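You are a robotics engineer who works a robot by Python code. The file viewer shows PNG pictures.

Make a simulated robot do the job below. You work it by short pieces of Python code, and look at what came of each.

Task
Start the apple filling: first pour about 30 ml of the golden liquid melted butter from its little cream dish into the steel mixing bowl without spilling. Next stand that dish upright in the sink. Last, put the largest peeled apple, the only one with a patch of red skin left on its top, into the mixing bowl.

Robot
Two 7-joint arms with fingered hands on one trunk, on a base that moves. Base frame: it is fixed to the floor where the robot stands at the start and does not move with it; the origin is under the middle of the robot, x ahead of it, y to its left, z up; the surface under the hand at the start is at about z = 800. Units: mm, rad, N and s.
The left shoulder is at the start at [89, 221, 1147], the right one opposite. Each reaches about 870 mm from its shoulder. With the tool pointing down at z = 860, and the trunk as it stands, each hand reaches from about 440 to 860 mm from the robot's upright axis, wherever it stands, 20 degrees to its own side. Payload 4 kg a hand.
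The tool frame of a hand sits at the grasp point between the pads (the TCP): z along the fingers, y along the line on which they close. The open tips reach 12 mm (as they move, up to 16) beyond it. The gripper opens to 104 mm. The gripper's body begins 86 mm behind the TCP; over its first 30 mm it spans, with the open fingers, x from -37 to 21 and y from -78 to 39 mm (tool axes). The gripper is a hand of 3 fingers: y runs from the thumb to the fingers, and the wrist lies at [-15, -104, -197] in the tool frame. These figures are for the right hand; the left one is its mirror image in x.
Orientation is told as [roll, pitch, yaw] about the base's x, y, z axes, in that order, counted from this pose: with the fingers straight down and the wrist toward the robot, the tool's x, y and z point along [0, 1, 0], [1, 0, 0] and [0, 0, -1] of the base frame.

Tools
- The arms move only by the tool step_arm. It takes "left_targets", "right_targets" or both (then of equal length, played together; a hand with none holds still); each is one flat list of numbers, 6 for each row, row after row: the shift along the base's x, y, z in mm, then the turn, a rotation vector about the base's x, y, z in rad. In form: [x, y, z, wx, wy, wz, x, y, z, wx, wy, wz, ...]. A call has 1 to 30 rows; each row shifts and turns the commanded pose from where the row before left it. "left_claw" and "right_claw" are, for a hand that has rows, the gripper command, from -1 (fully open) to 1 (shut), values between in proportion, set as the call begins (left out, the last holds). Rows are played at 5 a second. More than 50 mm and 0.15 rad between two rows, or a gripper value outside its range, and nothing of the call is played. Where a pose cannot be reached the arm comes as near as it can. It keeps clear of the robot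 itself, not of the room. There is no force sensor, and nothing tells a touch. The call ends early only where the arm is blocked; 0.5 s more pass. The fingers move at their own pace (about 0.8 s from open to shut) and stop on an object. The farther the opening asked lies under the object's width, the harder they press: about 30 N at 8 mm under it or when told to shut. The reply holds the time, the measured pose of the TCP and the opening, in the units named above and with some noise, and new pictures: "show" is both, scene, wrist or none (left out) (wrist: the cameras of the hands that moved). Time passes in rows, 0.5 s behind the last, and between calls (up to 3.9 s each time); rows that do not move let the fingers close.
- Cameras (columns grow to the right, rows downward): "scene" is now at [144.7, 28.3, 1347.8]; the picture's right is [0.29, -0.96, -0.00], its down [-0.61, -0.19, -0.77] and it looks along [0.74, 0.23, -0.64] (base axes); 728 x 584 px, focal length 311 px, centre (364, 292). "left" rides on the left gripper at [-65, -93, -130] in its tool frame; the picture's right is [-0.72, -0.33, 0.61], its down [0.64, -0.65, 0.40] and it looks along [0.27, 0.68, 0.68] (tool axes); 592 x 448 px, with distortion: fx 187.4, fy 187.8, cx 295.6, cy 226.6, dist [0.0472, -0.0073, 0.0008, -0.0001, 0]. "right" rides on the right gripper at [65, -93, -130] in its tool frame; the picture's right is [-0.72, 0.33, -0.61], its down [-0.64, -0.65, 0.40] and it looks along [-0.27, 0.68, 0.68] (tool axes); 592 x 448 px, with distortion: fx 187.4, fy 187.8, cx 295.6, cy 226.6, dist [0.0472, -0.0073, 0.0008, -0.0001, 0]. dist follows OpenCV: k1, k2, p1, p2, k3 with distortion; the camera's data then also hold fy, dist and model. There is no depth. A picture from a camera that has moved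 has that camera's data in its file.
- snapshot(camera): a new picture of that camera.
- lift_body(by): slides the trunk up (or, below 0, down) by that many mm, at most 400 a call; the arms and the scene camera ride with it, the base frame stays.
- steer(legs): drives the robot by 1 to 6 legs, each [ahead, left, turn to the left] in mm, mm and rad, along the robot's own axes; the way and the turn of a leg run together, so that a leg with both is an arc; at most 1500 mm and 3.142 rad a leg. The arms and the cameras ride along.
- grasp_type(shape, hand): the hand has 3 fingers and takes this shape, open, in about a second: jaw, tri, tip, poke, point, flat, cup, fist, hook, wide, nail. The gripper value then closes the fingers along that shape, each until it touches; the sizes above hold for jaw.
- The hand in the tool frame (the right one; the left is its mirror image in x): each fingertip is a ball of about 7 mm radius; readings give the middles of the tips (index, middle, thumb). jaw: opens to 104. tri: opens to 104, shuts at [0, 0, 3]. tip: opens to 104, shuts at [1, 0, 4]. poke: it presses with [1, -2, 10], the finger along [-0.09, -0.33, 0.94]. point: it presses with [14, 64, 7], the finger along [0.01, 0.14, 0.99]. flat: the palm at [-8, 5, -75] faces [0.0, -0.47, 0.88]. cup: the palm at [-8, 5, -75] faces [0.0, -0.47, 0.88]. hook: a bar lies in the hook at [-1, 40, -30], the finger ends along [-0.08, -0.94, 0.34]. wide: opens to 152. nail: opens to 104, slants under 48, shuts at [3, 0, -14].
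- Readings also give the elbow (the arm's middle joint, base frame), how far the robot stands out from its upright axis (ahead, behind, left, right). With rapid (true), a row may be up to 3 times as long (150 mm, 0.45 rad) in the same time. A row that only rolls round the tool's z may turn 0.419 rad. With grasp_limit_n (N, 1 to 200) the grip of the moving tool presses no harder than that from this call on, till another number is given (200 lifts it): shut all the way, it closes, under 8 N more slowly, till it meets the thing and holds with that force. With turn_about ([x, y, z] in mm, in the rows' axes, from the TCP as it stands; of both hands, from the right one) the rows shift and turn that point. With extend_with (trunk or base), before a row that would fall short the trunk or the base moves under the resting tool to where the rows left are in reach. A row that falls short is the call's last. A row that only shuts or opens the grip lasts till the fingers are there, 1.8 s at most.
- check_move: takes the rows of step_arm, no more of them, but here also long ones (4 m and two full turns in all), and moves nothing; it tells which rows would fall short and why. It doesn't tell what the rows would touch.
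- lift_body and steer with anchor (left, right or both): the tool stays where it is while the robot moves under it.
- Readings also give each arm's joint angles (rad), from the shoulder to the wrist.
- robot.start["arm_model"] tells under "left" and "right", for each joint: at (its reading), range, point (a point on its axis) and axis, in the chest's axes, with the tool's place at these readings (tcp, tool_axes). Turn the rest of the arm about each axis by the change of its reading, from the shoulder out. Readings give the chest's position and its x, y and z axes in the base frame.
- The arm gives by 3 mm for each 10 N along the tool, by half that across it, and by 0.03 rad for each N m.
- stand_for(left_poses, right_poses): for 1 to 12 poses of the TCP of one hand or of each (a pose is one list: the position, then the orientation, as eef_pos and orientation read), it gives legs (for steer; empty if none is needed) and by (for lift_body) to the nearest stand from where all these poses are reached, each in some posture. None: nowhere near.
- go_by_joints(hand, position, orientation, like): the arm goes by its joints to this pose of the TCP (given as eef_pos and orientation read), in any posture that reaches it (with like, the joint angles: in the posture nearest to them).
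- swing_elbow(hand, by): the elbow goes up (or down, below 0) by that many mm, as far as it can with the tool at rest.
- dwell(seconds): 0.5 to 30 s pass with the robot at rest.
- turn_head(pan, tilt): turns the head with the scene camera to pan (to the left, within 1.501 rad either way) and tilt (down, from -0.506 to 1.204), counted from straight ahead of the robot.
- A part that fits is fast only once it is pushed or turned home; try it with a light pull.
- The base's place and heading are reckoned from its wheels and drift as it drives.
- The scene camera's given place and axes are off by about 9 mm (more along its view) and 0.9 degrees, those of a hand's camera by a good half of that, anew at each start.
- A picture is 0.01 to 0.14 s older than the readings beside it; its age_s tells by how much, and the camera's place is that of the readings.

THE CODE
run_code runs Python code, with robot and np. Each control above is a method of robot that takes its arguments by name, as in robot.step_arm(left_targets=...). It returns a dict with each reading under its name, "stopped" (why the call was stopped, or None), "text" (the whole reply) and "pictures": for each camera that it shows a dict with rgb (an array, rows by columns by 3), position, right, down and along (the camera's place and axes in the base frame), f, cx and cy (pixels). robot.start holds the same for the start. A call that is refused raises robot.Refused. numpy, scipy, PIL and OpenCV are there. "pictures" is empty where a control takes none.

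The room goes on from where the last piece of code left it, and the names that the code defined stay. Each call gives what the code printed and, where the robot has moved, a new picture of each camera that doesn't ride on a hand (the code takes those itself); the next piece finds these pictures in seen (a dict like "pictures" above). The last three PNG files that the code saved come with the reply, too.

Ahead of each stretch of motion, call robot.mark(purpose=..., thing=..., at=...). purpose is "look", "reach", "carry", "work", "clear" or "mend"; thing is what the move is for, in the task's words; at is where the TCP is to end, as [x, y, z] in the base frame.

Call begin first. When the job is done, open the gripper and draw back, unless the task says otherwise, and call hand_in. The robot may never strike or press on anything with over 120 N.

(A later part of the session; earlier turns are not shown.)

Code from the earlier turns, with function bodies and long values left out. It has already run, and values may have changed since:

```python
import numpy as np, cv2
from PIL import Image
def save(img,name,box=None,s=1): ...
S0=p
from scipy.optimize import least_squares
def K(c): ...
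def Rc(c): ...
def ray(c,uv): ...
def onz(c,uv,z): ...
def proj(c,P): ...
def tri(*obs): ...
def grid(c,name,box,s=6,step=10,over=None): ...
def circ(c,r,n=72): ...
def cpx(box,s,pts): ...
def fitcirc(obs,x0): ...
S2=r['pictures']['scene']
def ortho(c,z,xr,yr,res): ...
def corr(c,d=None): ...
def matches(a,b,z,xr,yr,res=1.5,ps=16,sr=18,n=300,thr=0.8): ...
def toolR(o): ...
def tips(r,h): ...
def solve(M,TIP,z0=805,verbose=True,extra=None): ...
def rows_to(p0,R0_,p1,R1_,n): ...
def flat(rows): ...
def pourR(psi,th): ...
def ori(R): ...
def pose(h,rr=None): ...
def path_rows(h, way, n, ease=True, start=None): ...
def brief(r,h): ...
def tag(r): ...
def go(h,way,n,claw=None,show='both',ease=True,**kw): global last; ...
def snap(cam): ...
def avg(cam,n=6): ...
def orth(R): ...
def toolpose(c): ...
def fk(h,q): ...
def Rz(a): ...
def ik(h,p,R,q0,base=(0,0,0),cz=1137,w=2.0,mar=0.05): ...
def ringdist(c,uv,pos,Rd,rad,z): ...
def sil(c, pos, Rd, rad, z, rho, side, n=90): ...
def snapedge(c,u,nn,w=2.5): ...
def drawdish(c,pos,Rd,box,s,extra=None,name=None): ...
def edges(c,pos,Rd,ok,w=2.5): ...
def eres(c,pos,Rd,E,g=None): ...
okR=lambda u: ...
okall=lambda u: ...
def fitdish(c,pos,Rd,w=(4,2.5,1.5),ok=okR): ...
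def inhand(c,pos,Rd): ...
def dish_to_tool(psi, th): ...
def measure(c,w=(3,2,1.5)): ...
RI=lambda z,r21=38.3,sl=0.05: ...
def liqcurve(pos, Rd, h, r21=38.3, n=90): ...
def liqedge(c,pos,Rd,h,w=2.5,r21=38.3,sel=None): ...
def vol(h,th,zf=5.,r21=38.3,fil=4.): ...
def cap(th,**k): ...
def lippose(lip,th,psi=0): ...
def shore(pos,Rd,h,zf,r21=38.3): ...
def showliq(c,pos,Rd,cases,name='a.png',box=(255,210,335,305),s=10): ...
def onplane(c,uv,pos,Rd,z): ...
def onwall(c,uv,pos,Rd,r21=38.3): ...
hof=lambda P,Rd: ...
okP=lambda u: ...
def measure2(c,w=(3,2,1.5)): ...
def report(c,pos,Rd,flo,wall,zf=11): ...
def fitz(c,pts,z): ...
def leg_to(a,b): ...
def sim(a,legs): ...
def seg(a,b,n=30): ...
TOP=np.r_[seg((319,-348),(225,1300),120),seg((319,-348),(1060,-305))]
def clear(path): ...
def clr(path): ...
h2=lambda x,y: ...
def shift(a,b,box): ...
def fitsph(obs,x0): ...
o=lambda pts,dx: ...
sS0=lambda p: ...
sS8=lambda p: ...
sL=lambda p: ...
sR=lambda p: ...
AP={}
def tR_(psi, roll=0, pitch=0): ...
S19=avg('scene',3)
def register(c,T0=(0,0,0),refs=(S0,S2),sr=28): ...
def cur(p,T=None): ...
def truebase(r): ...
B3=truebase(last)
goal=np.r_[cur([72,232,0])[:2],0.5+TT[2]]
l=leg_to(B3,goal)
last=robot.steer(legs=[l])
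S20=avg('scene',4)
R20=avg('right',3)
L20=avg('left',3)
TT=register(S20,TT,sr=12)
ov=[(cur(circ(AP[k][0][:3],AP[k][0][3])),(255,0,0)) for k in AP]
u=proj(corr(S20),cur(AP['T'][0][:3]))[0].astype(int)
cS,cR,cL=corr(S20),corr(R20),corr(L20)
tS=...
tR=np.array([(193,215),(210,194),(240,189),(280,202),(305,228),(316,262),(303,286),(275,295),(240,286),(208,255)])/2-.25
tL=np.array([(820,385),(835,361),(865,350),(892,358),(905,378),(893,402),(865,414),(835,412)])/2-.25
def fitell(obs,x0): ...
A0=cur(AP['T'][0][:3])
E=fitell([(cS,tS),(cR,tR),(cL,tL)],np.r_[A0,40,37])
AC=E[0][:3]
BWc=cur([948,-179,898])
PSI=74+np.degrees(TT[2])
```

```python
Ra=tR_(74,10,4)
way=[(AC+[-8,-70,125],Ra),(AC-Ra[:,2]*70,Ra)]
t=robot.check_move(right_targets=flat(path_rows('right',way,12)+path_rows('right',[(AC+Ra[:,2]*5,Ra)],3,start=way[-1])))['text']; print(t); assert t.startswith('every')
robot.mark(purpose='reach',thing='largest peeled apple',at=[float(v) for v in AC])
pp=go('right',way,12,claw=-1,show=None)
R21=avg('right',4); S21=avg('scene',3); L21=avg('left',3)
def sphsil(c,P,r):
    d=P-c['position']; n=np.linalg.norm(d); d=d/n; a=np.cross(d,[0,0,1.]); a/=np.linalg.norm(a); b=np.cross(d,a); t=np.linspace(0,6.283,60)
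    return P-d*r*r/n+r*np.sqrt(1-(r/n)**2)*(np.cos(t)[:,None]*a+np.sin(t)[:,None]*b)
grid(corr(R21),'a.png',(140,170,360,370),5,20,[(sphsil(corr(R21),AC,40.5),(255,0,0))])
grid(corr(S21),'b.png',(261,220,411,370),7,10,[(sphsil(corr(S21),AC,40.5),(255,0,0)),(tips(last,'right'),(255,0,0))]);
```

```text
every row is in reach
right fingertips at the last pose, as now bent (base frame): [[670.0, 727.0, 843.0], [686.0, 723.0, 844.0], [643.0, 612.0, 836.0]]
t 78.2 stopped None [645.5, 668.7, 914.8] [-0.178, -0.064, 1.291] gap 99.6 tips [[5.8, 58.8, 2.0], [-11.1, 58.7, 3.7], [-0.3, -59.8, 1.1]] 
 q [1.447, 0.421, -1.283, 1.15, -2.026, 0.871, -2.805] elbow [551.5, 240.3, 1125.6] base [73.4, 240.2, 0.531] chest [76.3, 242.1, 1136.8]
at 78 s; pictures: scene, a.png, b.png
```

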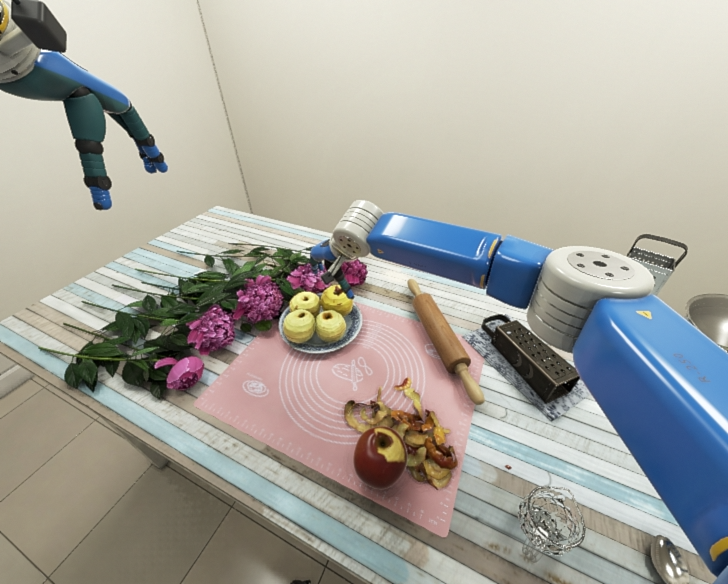

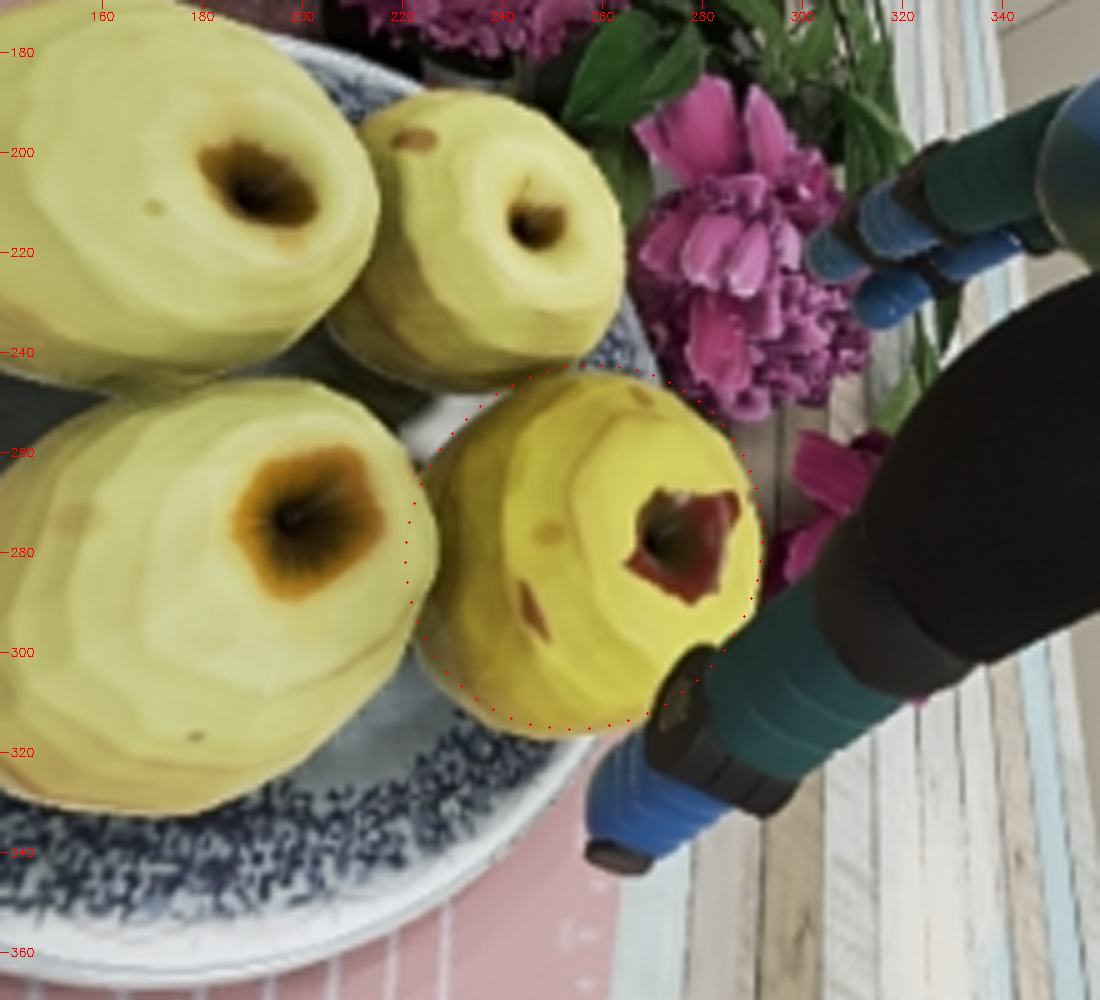

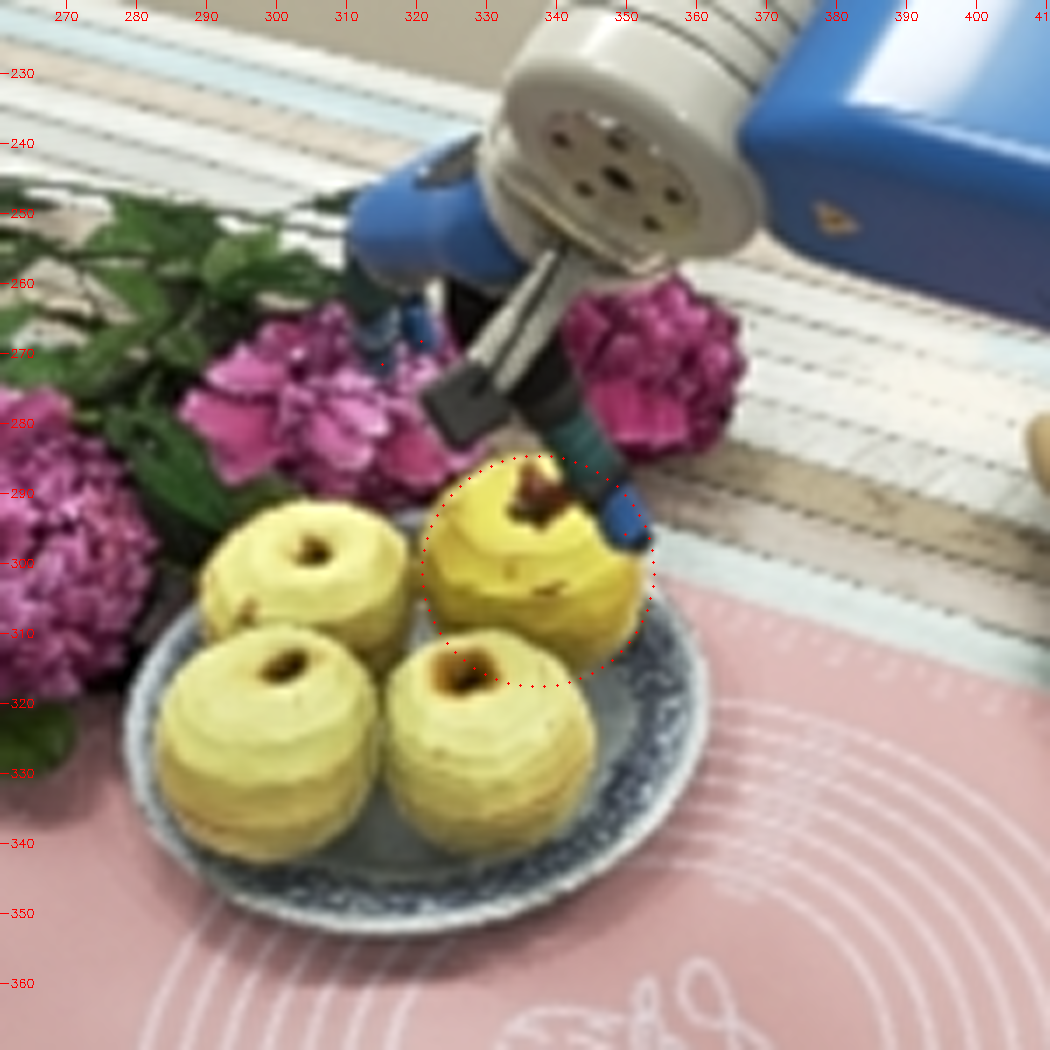

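```python
t21=cpx((140,170),5,[(425,470),(470,415),(530,383),(600,370),(670,382),(725,440),(755,505),(763,580),(620,728),(560,740),(490,722),(440,680)])
E=fitsph([(cS,tS),(cR,tR),(cL,tL),(corr(R21),t21),(corr(R21),t21)],np.r_[AC,40]); print(E)
AC=E[0][:3]; RA=E[0][3]
tg=AC+Ra@np.array([1.5,0,1.5])
pp=go('right',[(tg,Ra)],5,show=None)
R22=avg('right',3); S22=avg('scene',3)
a=grid(corr(R22),None,(220,180,370,350),5,20,[(sphsil(corr(R22),AC,RA),(255,0,0))])
b=grid(corr(S22),None,(290,255,380,340),10,10,[(sphsil(corr(S22),AC,RA),(255,0,0)),(tips(last,'right'),(255,0,0))])
Image.fromarray(np.hstack([a,b])).save('a.png')
p_,R_=pose('right'); print(R_.T@(AC-p_))
```

```text
(array([658.1, 667.4, 846.2,  40.7]), np.float64(1.5))
t 79.6 stopped None [656.7, 667.1, 843.6] [-0.176, -0.076, 1.289] gap 99.6 tips [[5.8, 58.8, 2.0], [-11.1, 58.7, 3.7], [-0.3, -59.8, 1.1]] 
 q [1.354, 0.363, -1.335, 1.047, -2.08, 0.74, -2.822] elbow [541.4, 242.4, 1091.1] base [73.3, 240.2, 0.531] chest [76.3, 242.3, 1136.8]
[-1.6868  0.8729 -2.2809]
at 80 s; pictures: scene, a.png
```

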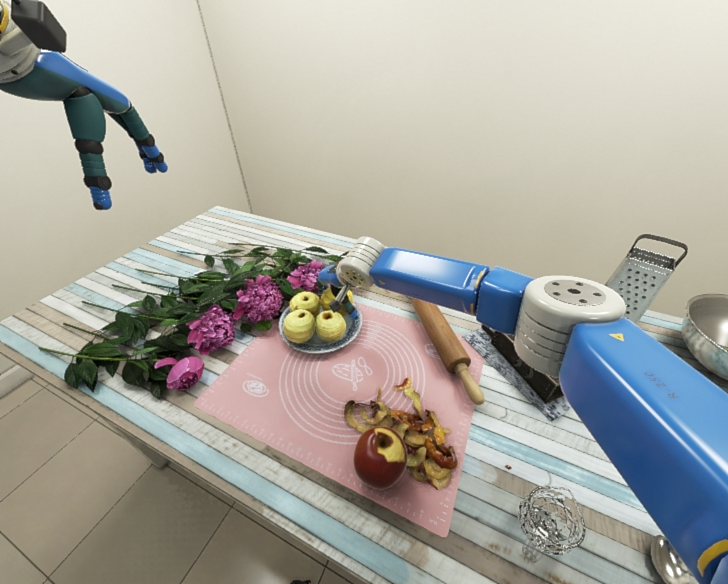

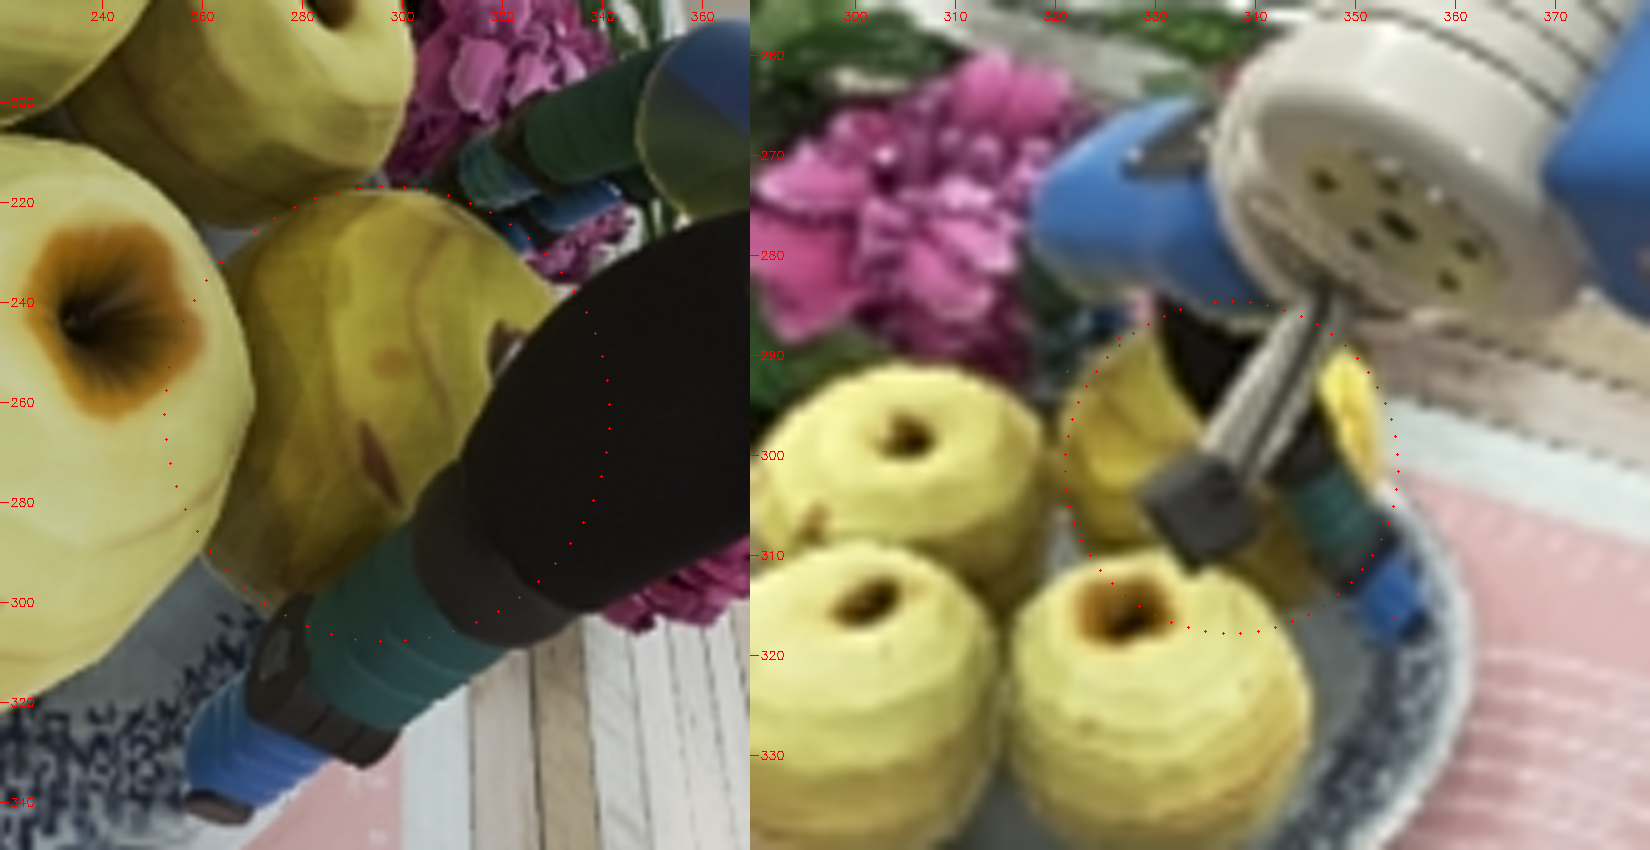

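```python
last=robot.step_arm(right_targets=[0.]*6,right_claw=1,grasp_limit_n=20); brief(last,'right')
R23=avg('right',3); S23=avg('scene',3)
a=grid(corr(R23),None,(220,180,370,350),5,20,[(sphsil(corr(R23),AC,RA),(255,0,0))])
b=grid(corr(S23),None,(290,255,380,340),10,10,[(sphsil(corr(S23),AC,RA),(255,0,0)),(tips(last,'right'),(255,0,0))])
Image.fromarray(np.hstack([a,b])).save('a.png')
```

```text
t 81.2 stopped None [657.9, 666.7, 843.6] [-0.176, -0.076, 1.289] gap 80.9 tips [[5.9, 47.6, 4.9], [-11.0, 42.5, 3.6], [0.3, -47.7, 2.8]] 
 q [1.354, 0.363, -1.333, 1.045, -2.079, 0.74, -2.824] elbow [541.4, 242.4, 1091.1] base [73.3, 240.2, 0.531] chest [76.3, 242.5, 1136.8]
at 82 s; pictures: scene, a.png
```

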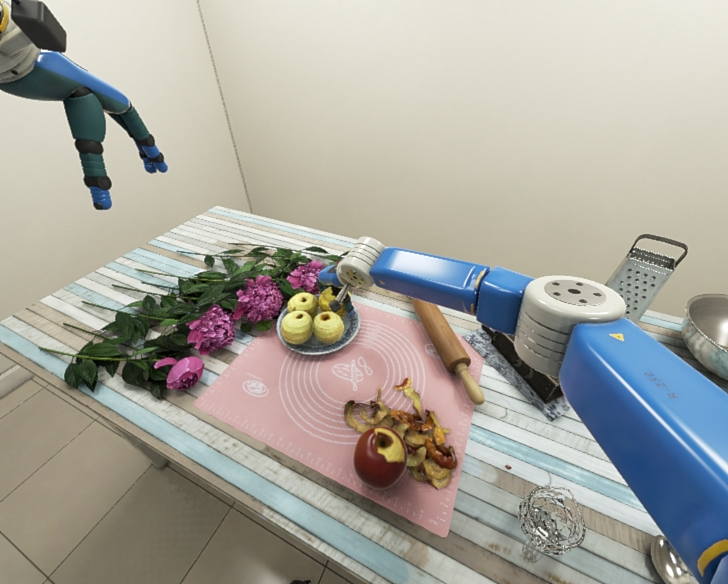

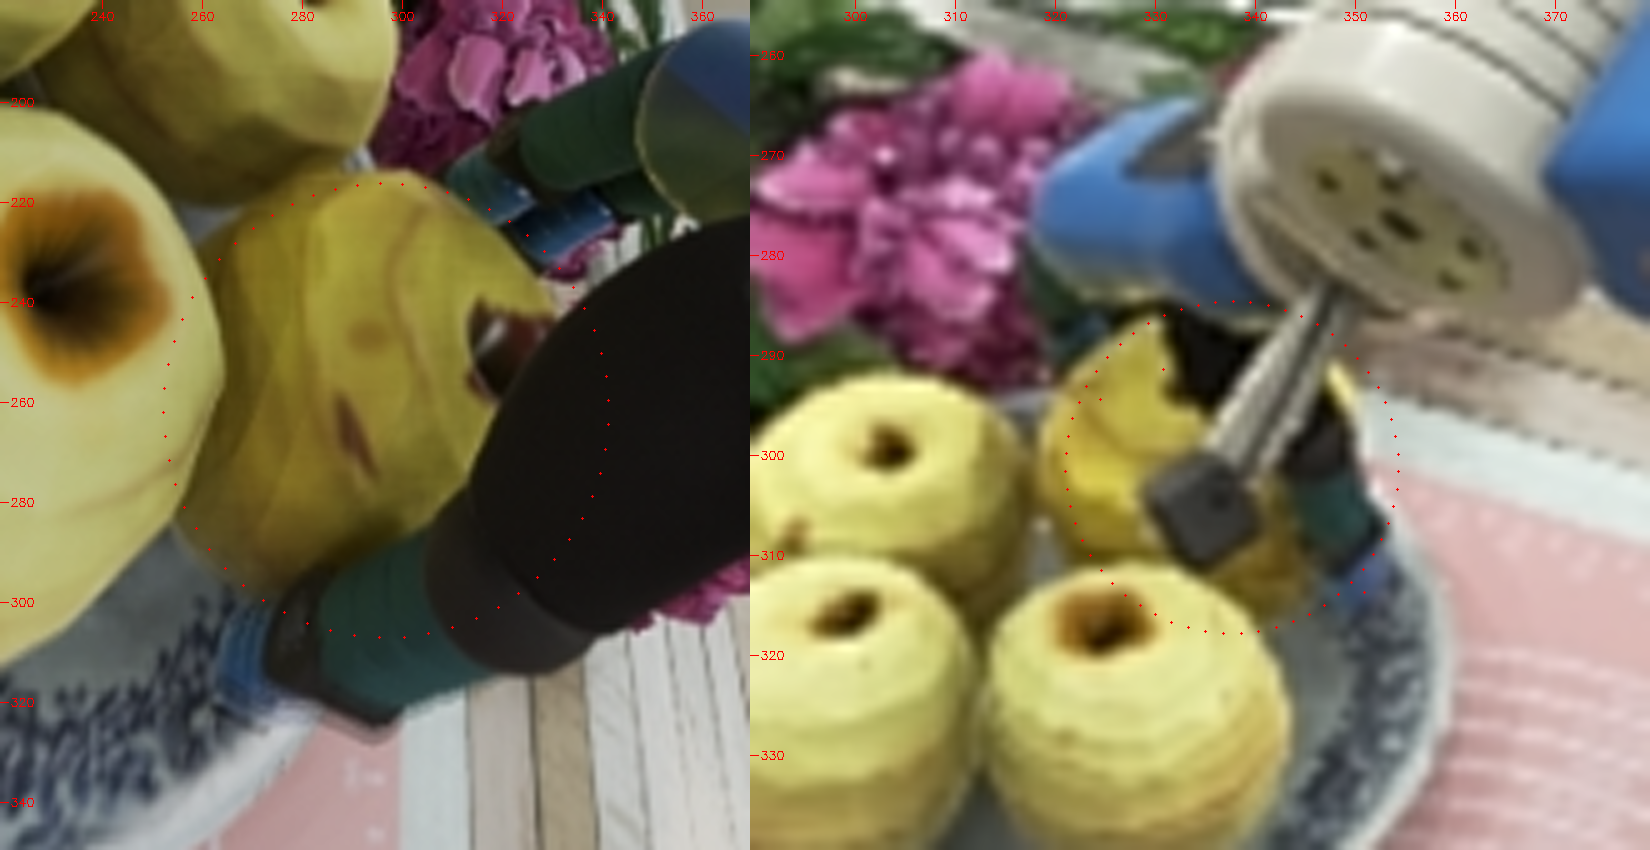

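```python
robot.mark(purpose='carry',thing='largest peeled apple to the mixing bowl',at=[float(BWc[0]-5),float(BWc[1]),842.])
p_,R_=pose('right')
pp=go('right',[(p_+np.array([5,-1.5,28]),R_)],4,show=None)
R24=avg('right',3); S24=avg('scene',3)
a=grid(corr(R23),None,(220,180,370,350),5,20); a2=grid(corr(R24),None,(220,180,370,350),5,20)
Image.fromarray(np.hstack([a,a2])).save('a.png')
grid(corr(S24),'b.png',(270,240,380,360),8,10)
print(shift(R23,R24,(275,225,312,280)))
```

```text
t 83.4 stopped None [661.6, 664.2, 872.1] [-0.176, -0.076, 1.289] gap 74.7 tips [[6.7, 44.0, 5.0], [-10.6, 41.1, 4.0], [0.6, -43.1, 3.8]] 
 q [1.393, 0.394, -1.316, 1.073, -2.039, 0.777, -2.843] elbow [546.9, 242.2, 1105.4] base [73.3, 240.2, 0.531] chest [76.7, 242.6, 1136.7]
(array([-3.28, -3.09]), 0.944)
at 83 s; pictures: scene, a.png, b.png
```

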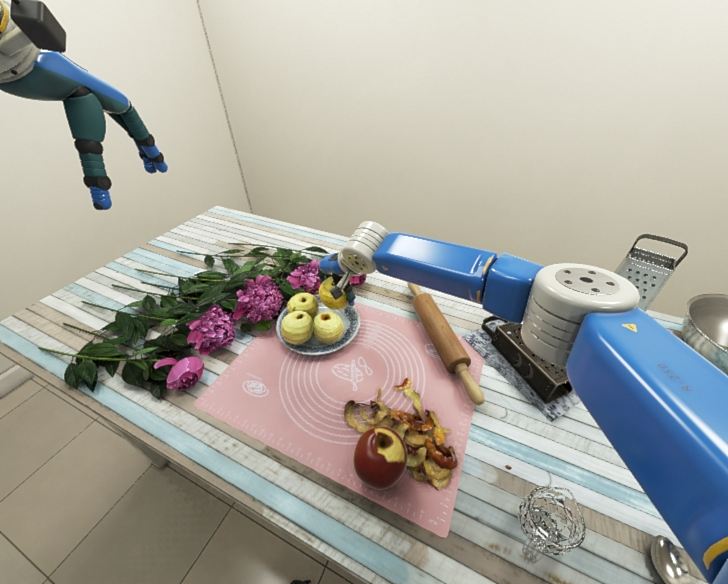

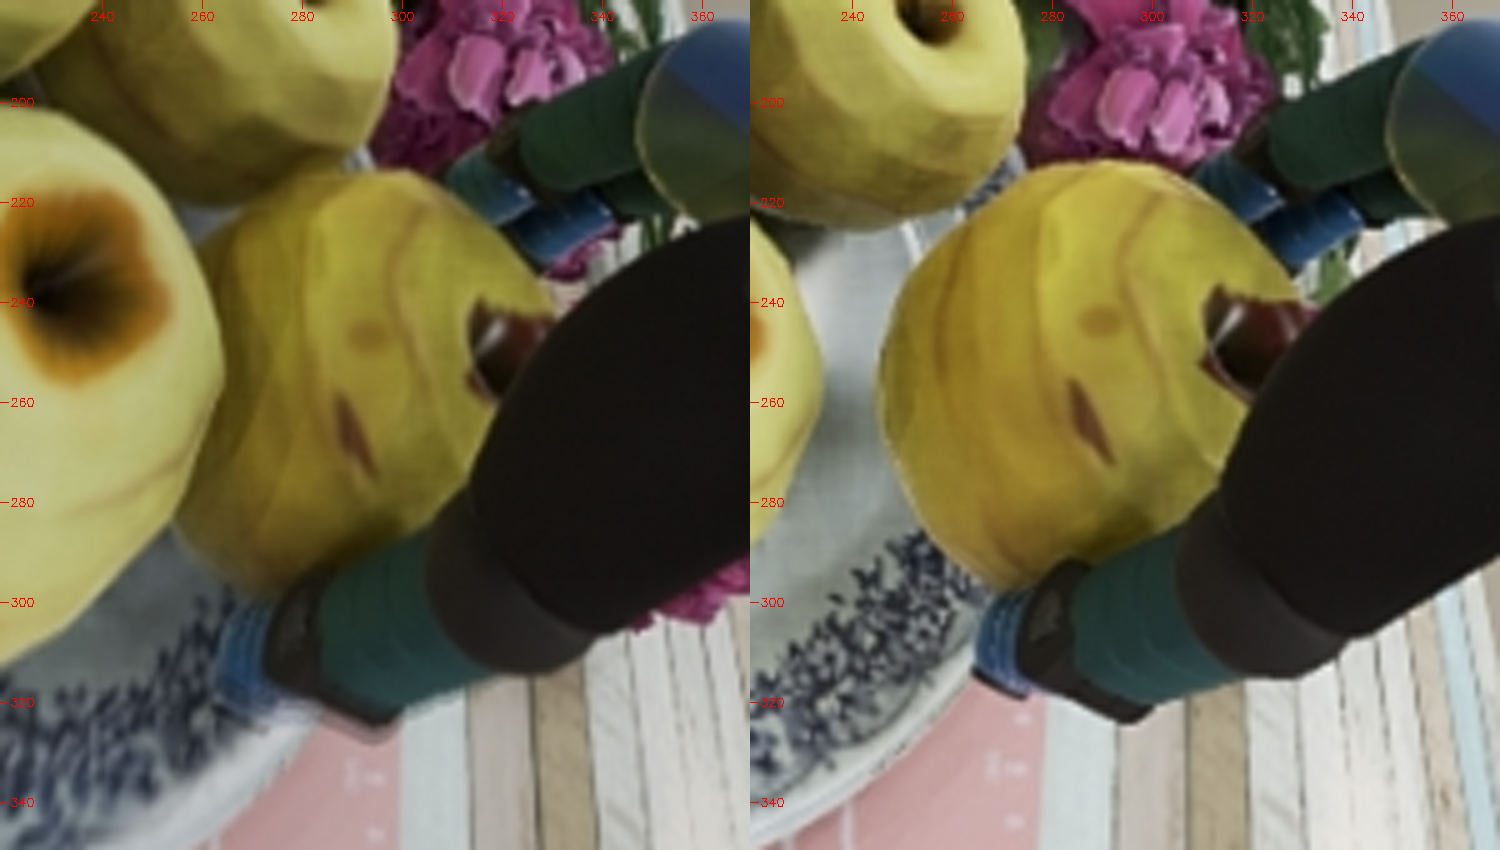

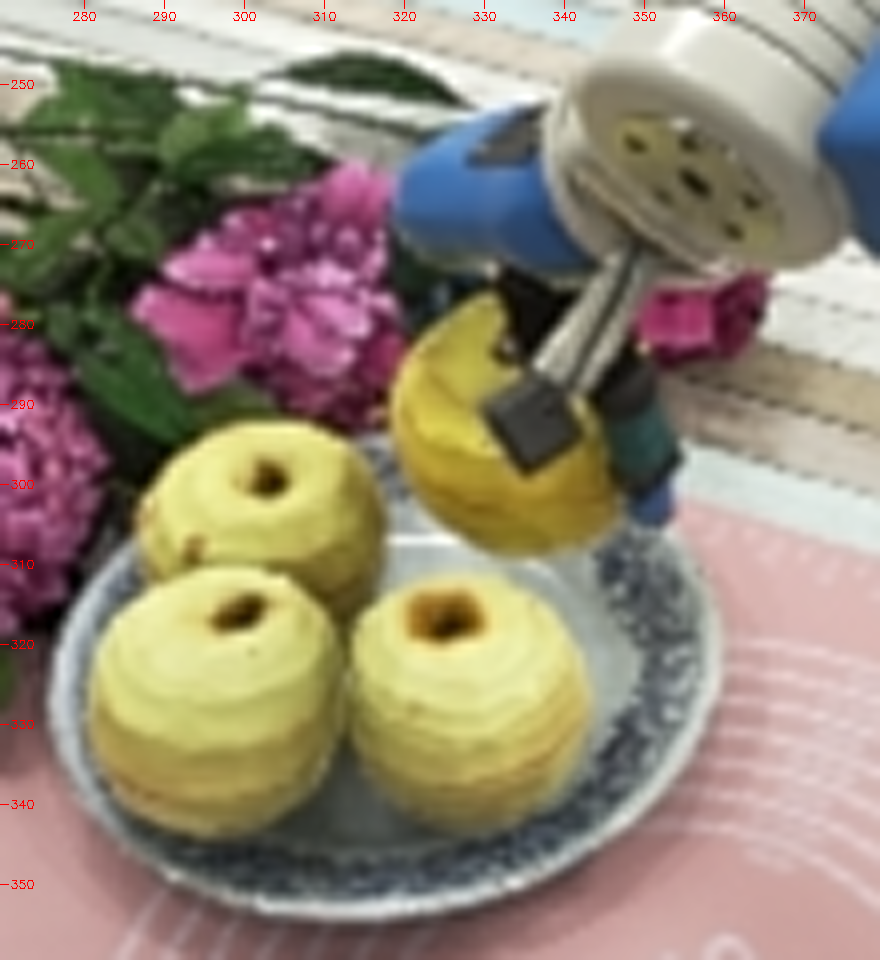

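```python
def applein(c,pts,r=RA):
    cc=corr(c); v=ray(cc,pts); s=least_squares(lambda x:np.linalg.norm(np.cross(v,x-cc['position']),axis=1)-r,toolpose(c)[0]); tp,tR=toolpose(c); return (tR.T@(s.x-tp)).round(1),s.fun.std().round(1)
p24=cpx((220,180),5,o([(878,400),(895,300),(950,225),(1030,175),(1110,159),(1180,178),(1250,235),(1298,290),(900,485),(950,550),(1005,588)],750))
print(applein(R24,p24))
last=robot.dwell(seconds=1.5); brief(last,'right')
R25=avg('right',3)
print(shift(R24,R25,(275,225,312,280)))
a=grid(corr(R24),None,(220,180,370,350),5,20); a2=grid(corr(R25),None,(220,180,370,350),5,20)
Image.fromarray(np.hstack([a,a2])).save('a.png')
```

```text
(array([7.3, 5. , 1.4]), np.float64(0.5))
t 84.9 stopped None [661.6, 664.1, 872.3] [-0.177, -0.076, 1.289] gap 75.6 tips [[5.8, 43.6, 5.4], [-10.6, 41.1, 4.0], [-1.0, -43.3, 3.5]] 
 q [1.393, 0.394, -1.316, 1.073, -2.039, 0.777, -2.843] elbow [546.9, 242.2, 1105.4] base [73.3, 240.2, 0.531] chest [76.7, 242.6, 1136.7]
(array([-0.36,  0.17]), 0.993)
at 85 s; pictures: scene, a.png
```

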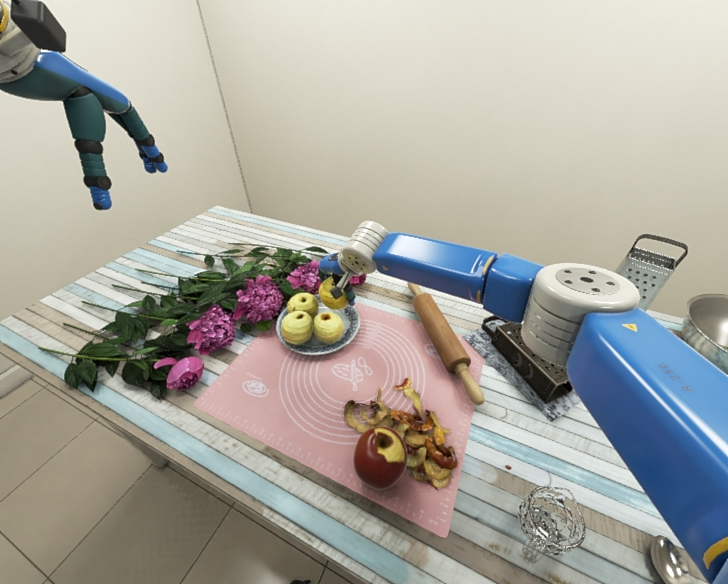

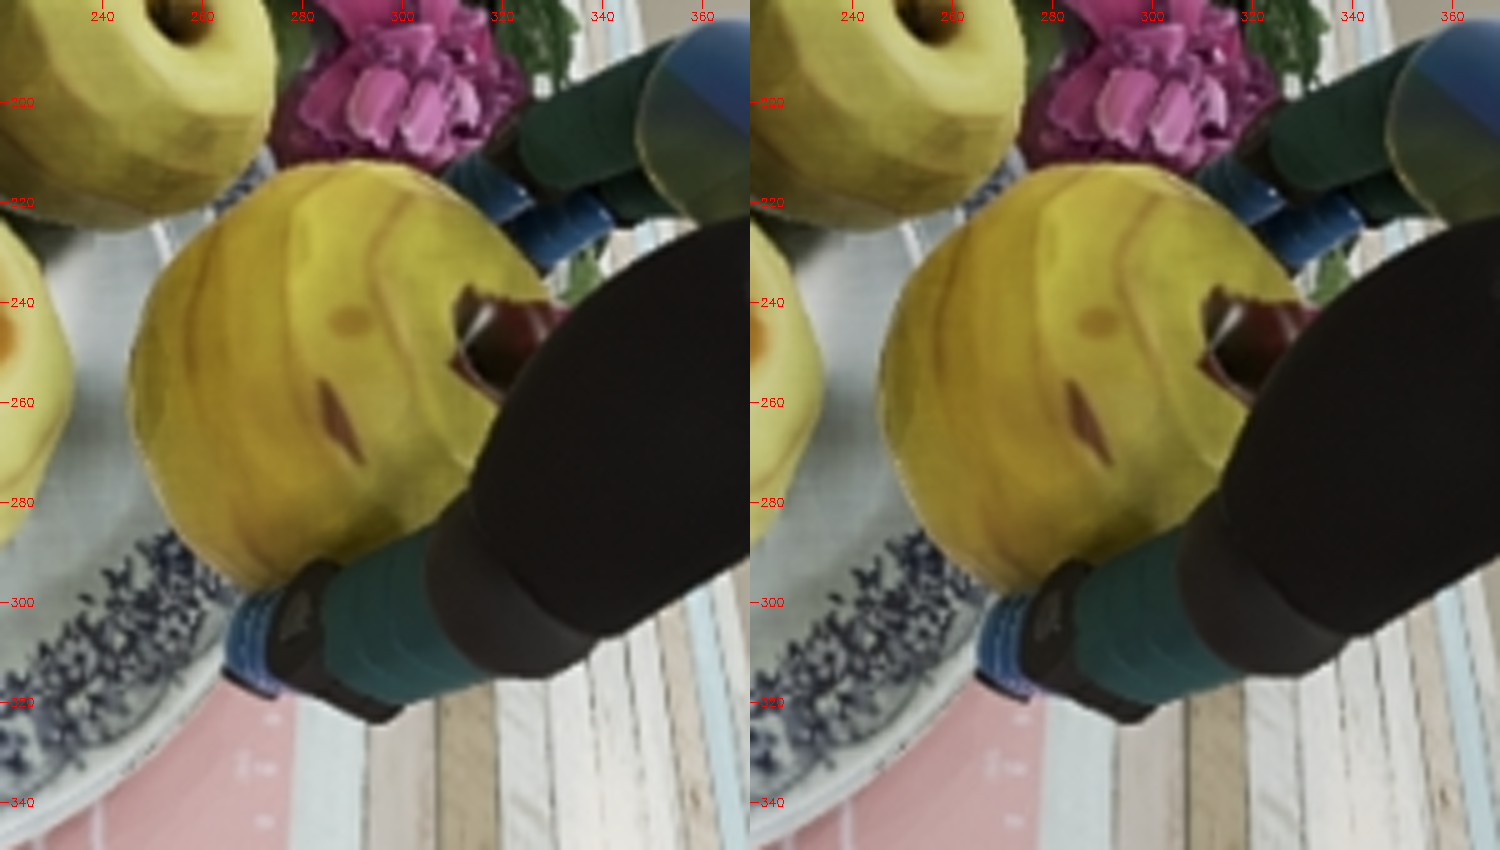

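```python
AT=np.array([7.,4.5,1.5])
Rb=tR_(-20,10,4)
over=np.r_[BWc[:2]-(Rb@AT)[:2],965]
way=[([664,650,945],tR_(70,10,4)),([720,340,985],tR_(27,10,4)),([825,15,985],tR_(-8,10,4)),(over,Rb)]
rows=path_rows('right',way,29)
Pp=np.cumsum(rows,0)[:,:3]+pose('right')[0]; print(np.round(Pp[::2])); print(np.linalg.norm(np.array(rows)[:,:3],axis=1).max(),np.linalg.norm(np.array(rows)[:,3:],axis=1).max())
GRT=cur([[955,-2,0],[969,85,0],[997,-15,0]])[:,:2]; print('grater',GRT,min(np.hypot(*(Pp[:,:2]-g).T).min() for g in GRT))
t=robot.check_move(right_targets=flat(rows+[[0,0,-128,0,0,0]]))['text']; print(t)
```

```text
[[ 662.  663.  886.]
 [ 663.  657.  927.]
 [ 665.  642.  950.]
 [ 672.  600.  964.]
 [ 685.  524.  975.]
 [ 702.  426.  983.]
 [ 722.  330.  985.]
 [ 744.  242.  985.]
 [ 770.  154.  985.]
 [ 799.   74.  985.]
 [ 830.    5.  985.]
 [ 866.  -52.  981.]
 [ 901.  -96.  974.]
 [ 930. -127.  969.]
 [ 949. -147.  965.]]
51.49671906482385 0.10263290008058522
grater [[ 957.7765   34.2963]
 [ 969.1813  121.6744]
 [1000.1448   22.552 ]] 125.10169916699174
every row is in reach
right fingertips at the last pose, as now bent (base frame): [[993.0, -156.0, 835.0], [985.0, -171.0, 839.0], [909.0, -133.0, 831.0]]
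at 85 s; pictures: scene
```

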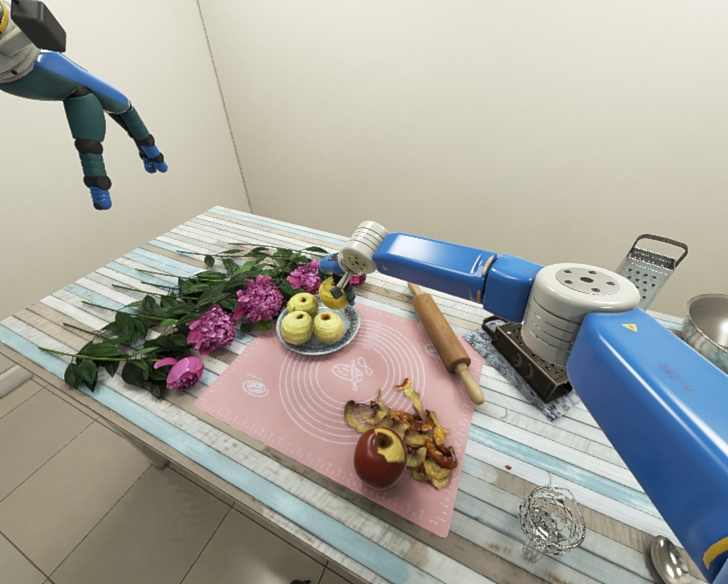

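```python
rows=path_rows('right',way,30)
mx=np.linalg.norm(np.array(rows)[:,:3],axis=1).max(); print(mx)
if mx>49.5:
    r1=np.array(rows); r2=np.array(path_rows('right',way,30,ease=False)); C=0.8*np.cumsum(r1,0)+0.2*np.cumsum(r2,0)
    rows=np.diff(np.r_[np.zeros((1,6)),C],axis=0).tolist(); print(np.linalg.norm(np.array(rows)[:,:3],axis=1).max())
last=robot.step_arm(right_targets=flat(rows)); brief(last,'right')
R26=avg('right',3); S26=avg('scene',3)
print(shift(R25,R26,(275,225,312,280)))
ov=[(circ(BWc,120),(255,0,0)),(circ(np.r_[BWc[:2],806],53),(0,0,255))]
grid(corr(R26),'a.png',(0,0,592,448),2,50,ov);
```

```text
49.89156872547163
46.85200831246223
t 92.2 stopped None [950.6, -147.6, 966.1] [-0.174, -0.071, -0.342] gap 0.0 tips [[6.5, -0.8, 2.5], [-11.7, 4.7, 4.1], [-2.9, 5.3, -0.2]] 
 q [1.122, 1.506, -1.306, 0.843, -1.841, 0.916, -2.541] elbow [520.6, -92.3, 1182.5] base [73.3, 240.2, 0.531] chest [76.9, 239.0, 1134.5]
Traceback (most recent call last):
  File "code61", line 9, in <module>
    print(shift(R25,R26,(275,225,312,280)))
          ~~~~~^^^^^^^^^^^^^^^^^^^^^^^^^^^
  File "code44", line 7, in shift
    W_=np.array([[1,0,box[0]],[0,1,box[1]]],'f4'); cc,W_=cv2.findTransformECC(A[box[1]:box[3],box[0]:box[2]],B,W_,cv2.MOTION_TRANSLATION,(3,100,1e-5),None,1); return (W_[:,2]-box[:2]).round(2),round(cc,3)
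                                                         ~~~~~~~~~~~~~~~~~~~~^^^^^^^^^^^^^^^^^^^^^^^^^^^^^^^^^^^^^^^^^^^^^^^^^^^^^^^^^^^^^^^^^^^^^^^^^^^^^^^^
cv2.error: OpenCV(4.12.0) /io/opencv/modules/video/src/ecc.cpp:589: error: (-7:Iterations do not converge) The algorithm stopped before its convergence. The correlation is going to be minimized. Images may be uncorrelated or non-overlapped in function 'findTransformECC'
at 92 s; pictures: scene
```

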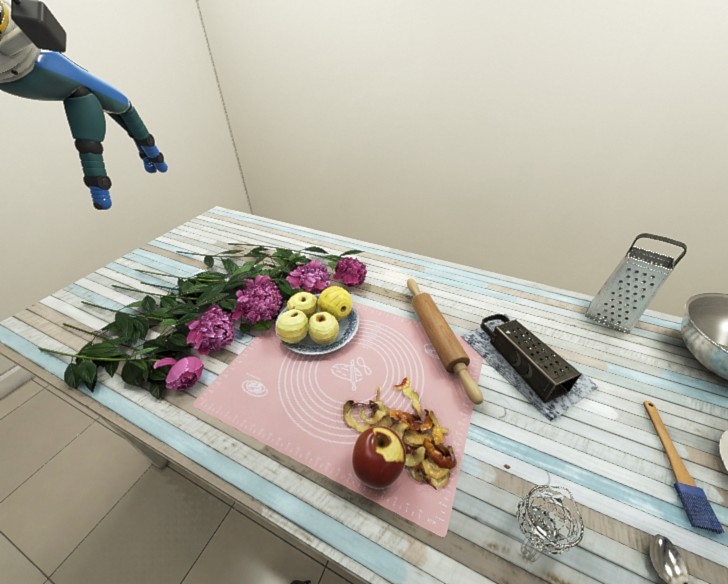

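```python
S26=avg('scene',6); L26=avg('left',6); R26=avg('right',3)
bxA=(261,256,391,371)
Image.fromarray(np.hstack([grid(corr(S20),None,bxA,7,10),grid(corr(S26),None,bxA,7,10)])).save('a.png')
bxL=(370,160,500,275)
Image.fromarray(np.hstack([grid(corr(L20),None,bxL,7,10),grid(corr(L26),None,bxL,7,10)])).save('b.png')
ov=[(circ(BWc,120),(255,0,0)),(circ(np.r_[BWc[:2],806],53),(0,0,255))]
grid(corr(R26),'c.png',(0,0,592,448),2,50,ov);
```

```text
at 92 s; pictures: a.png, b.png, c.png
```

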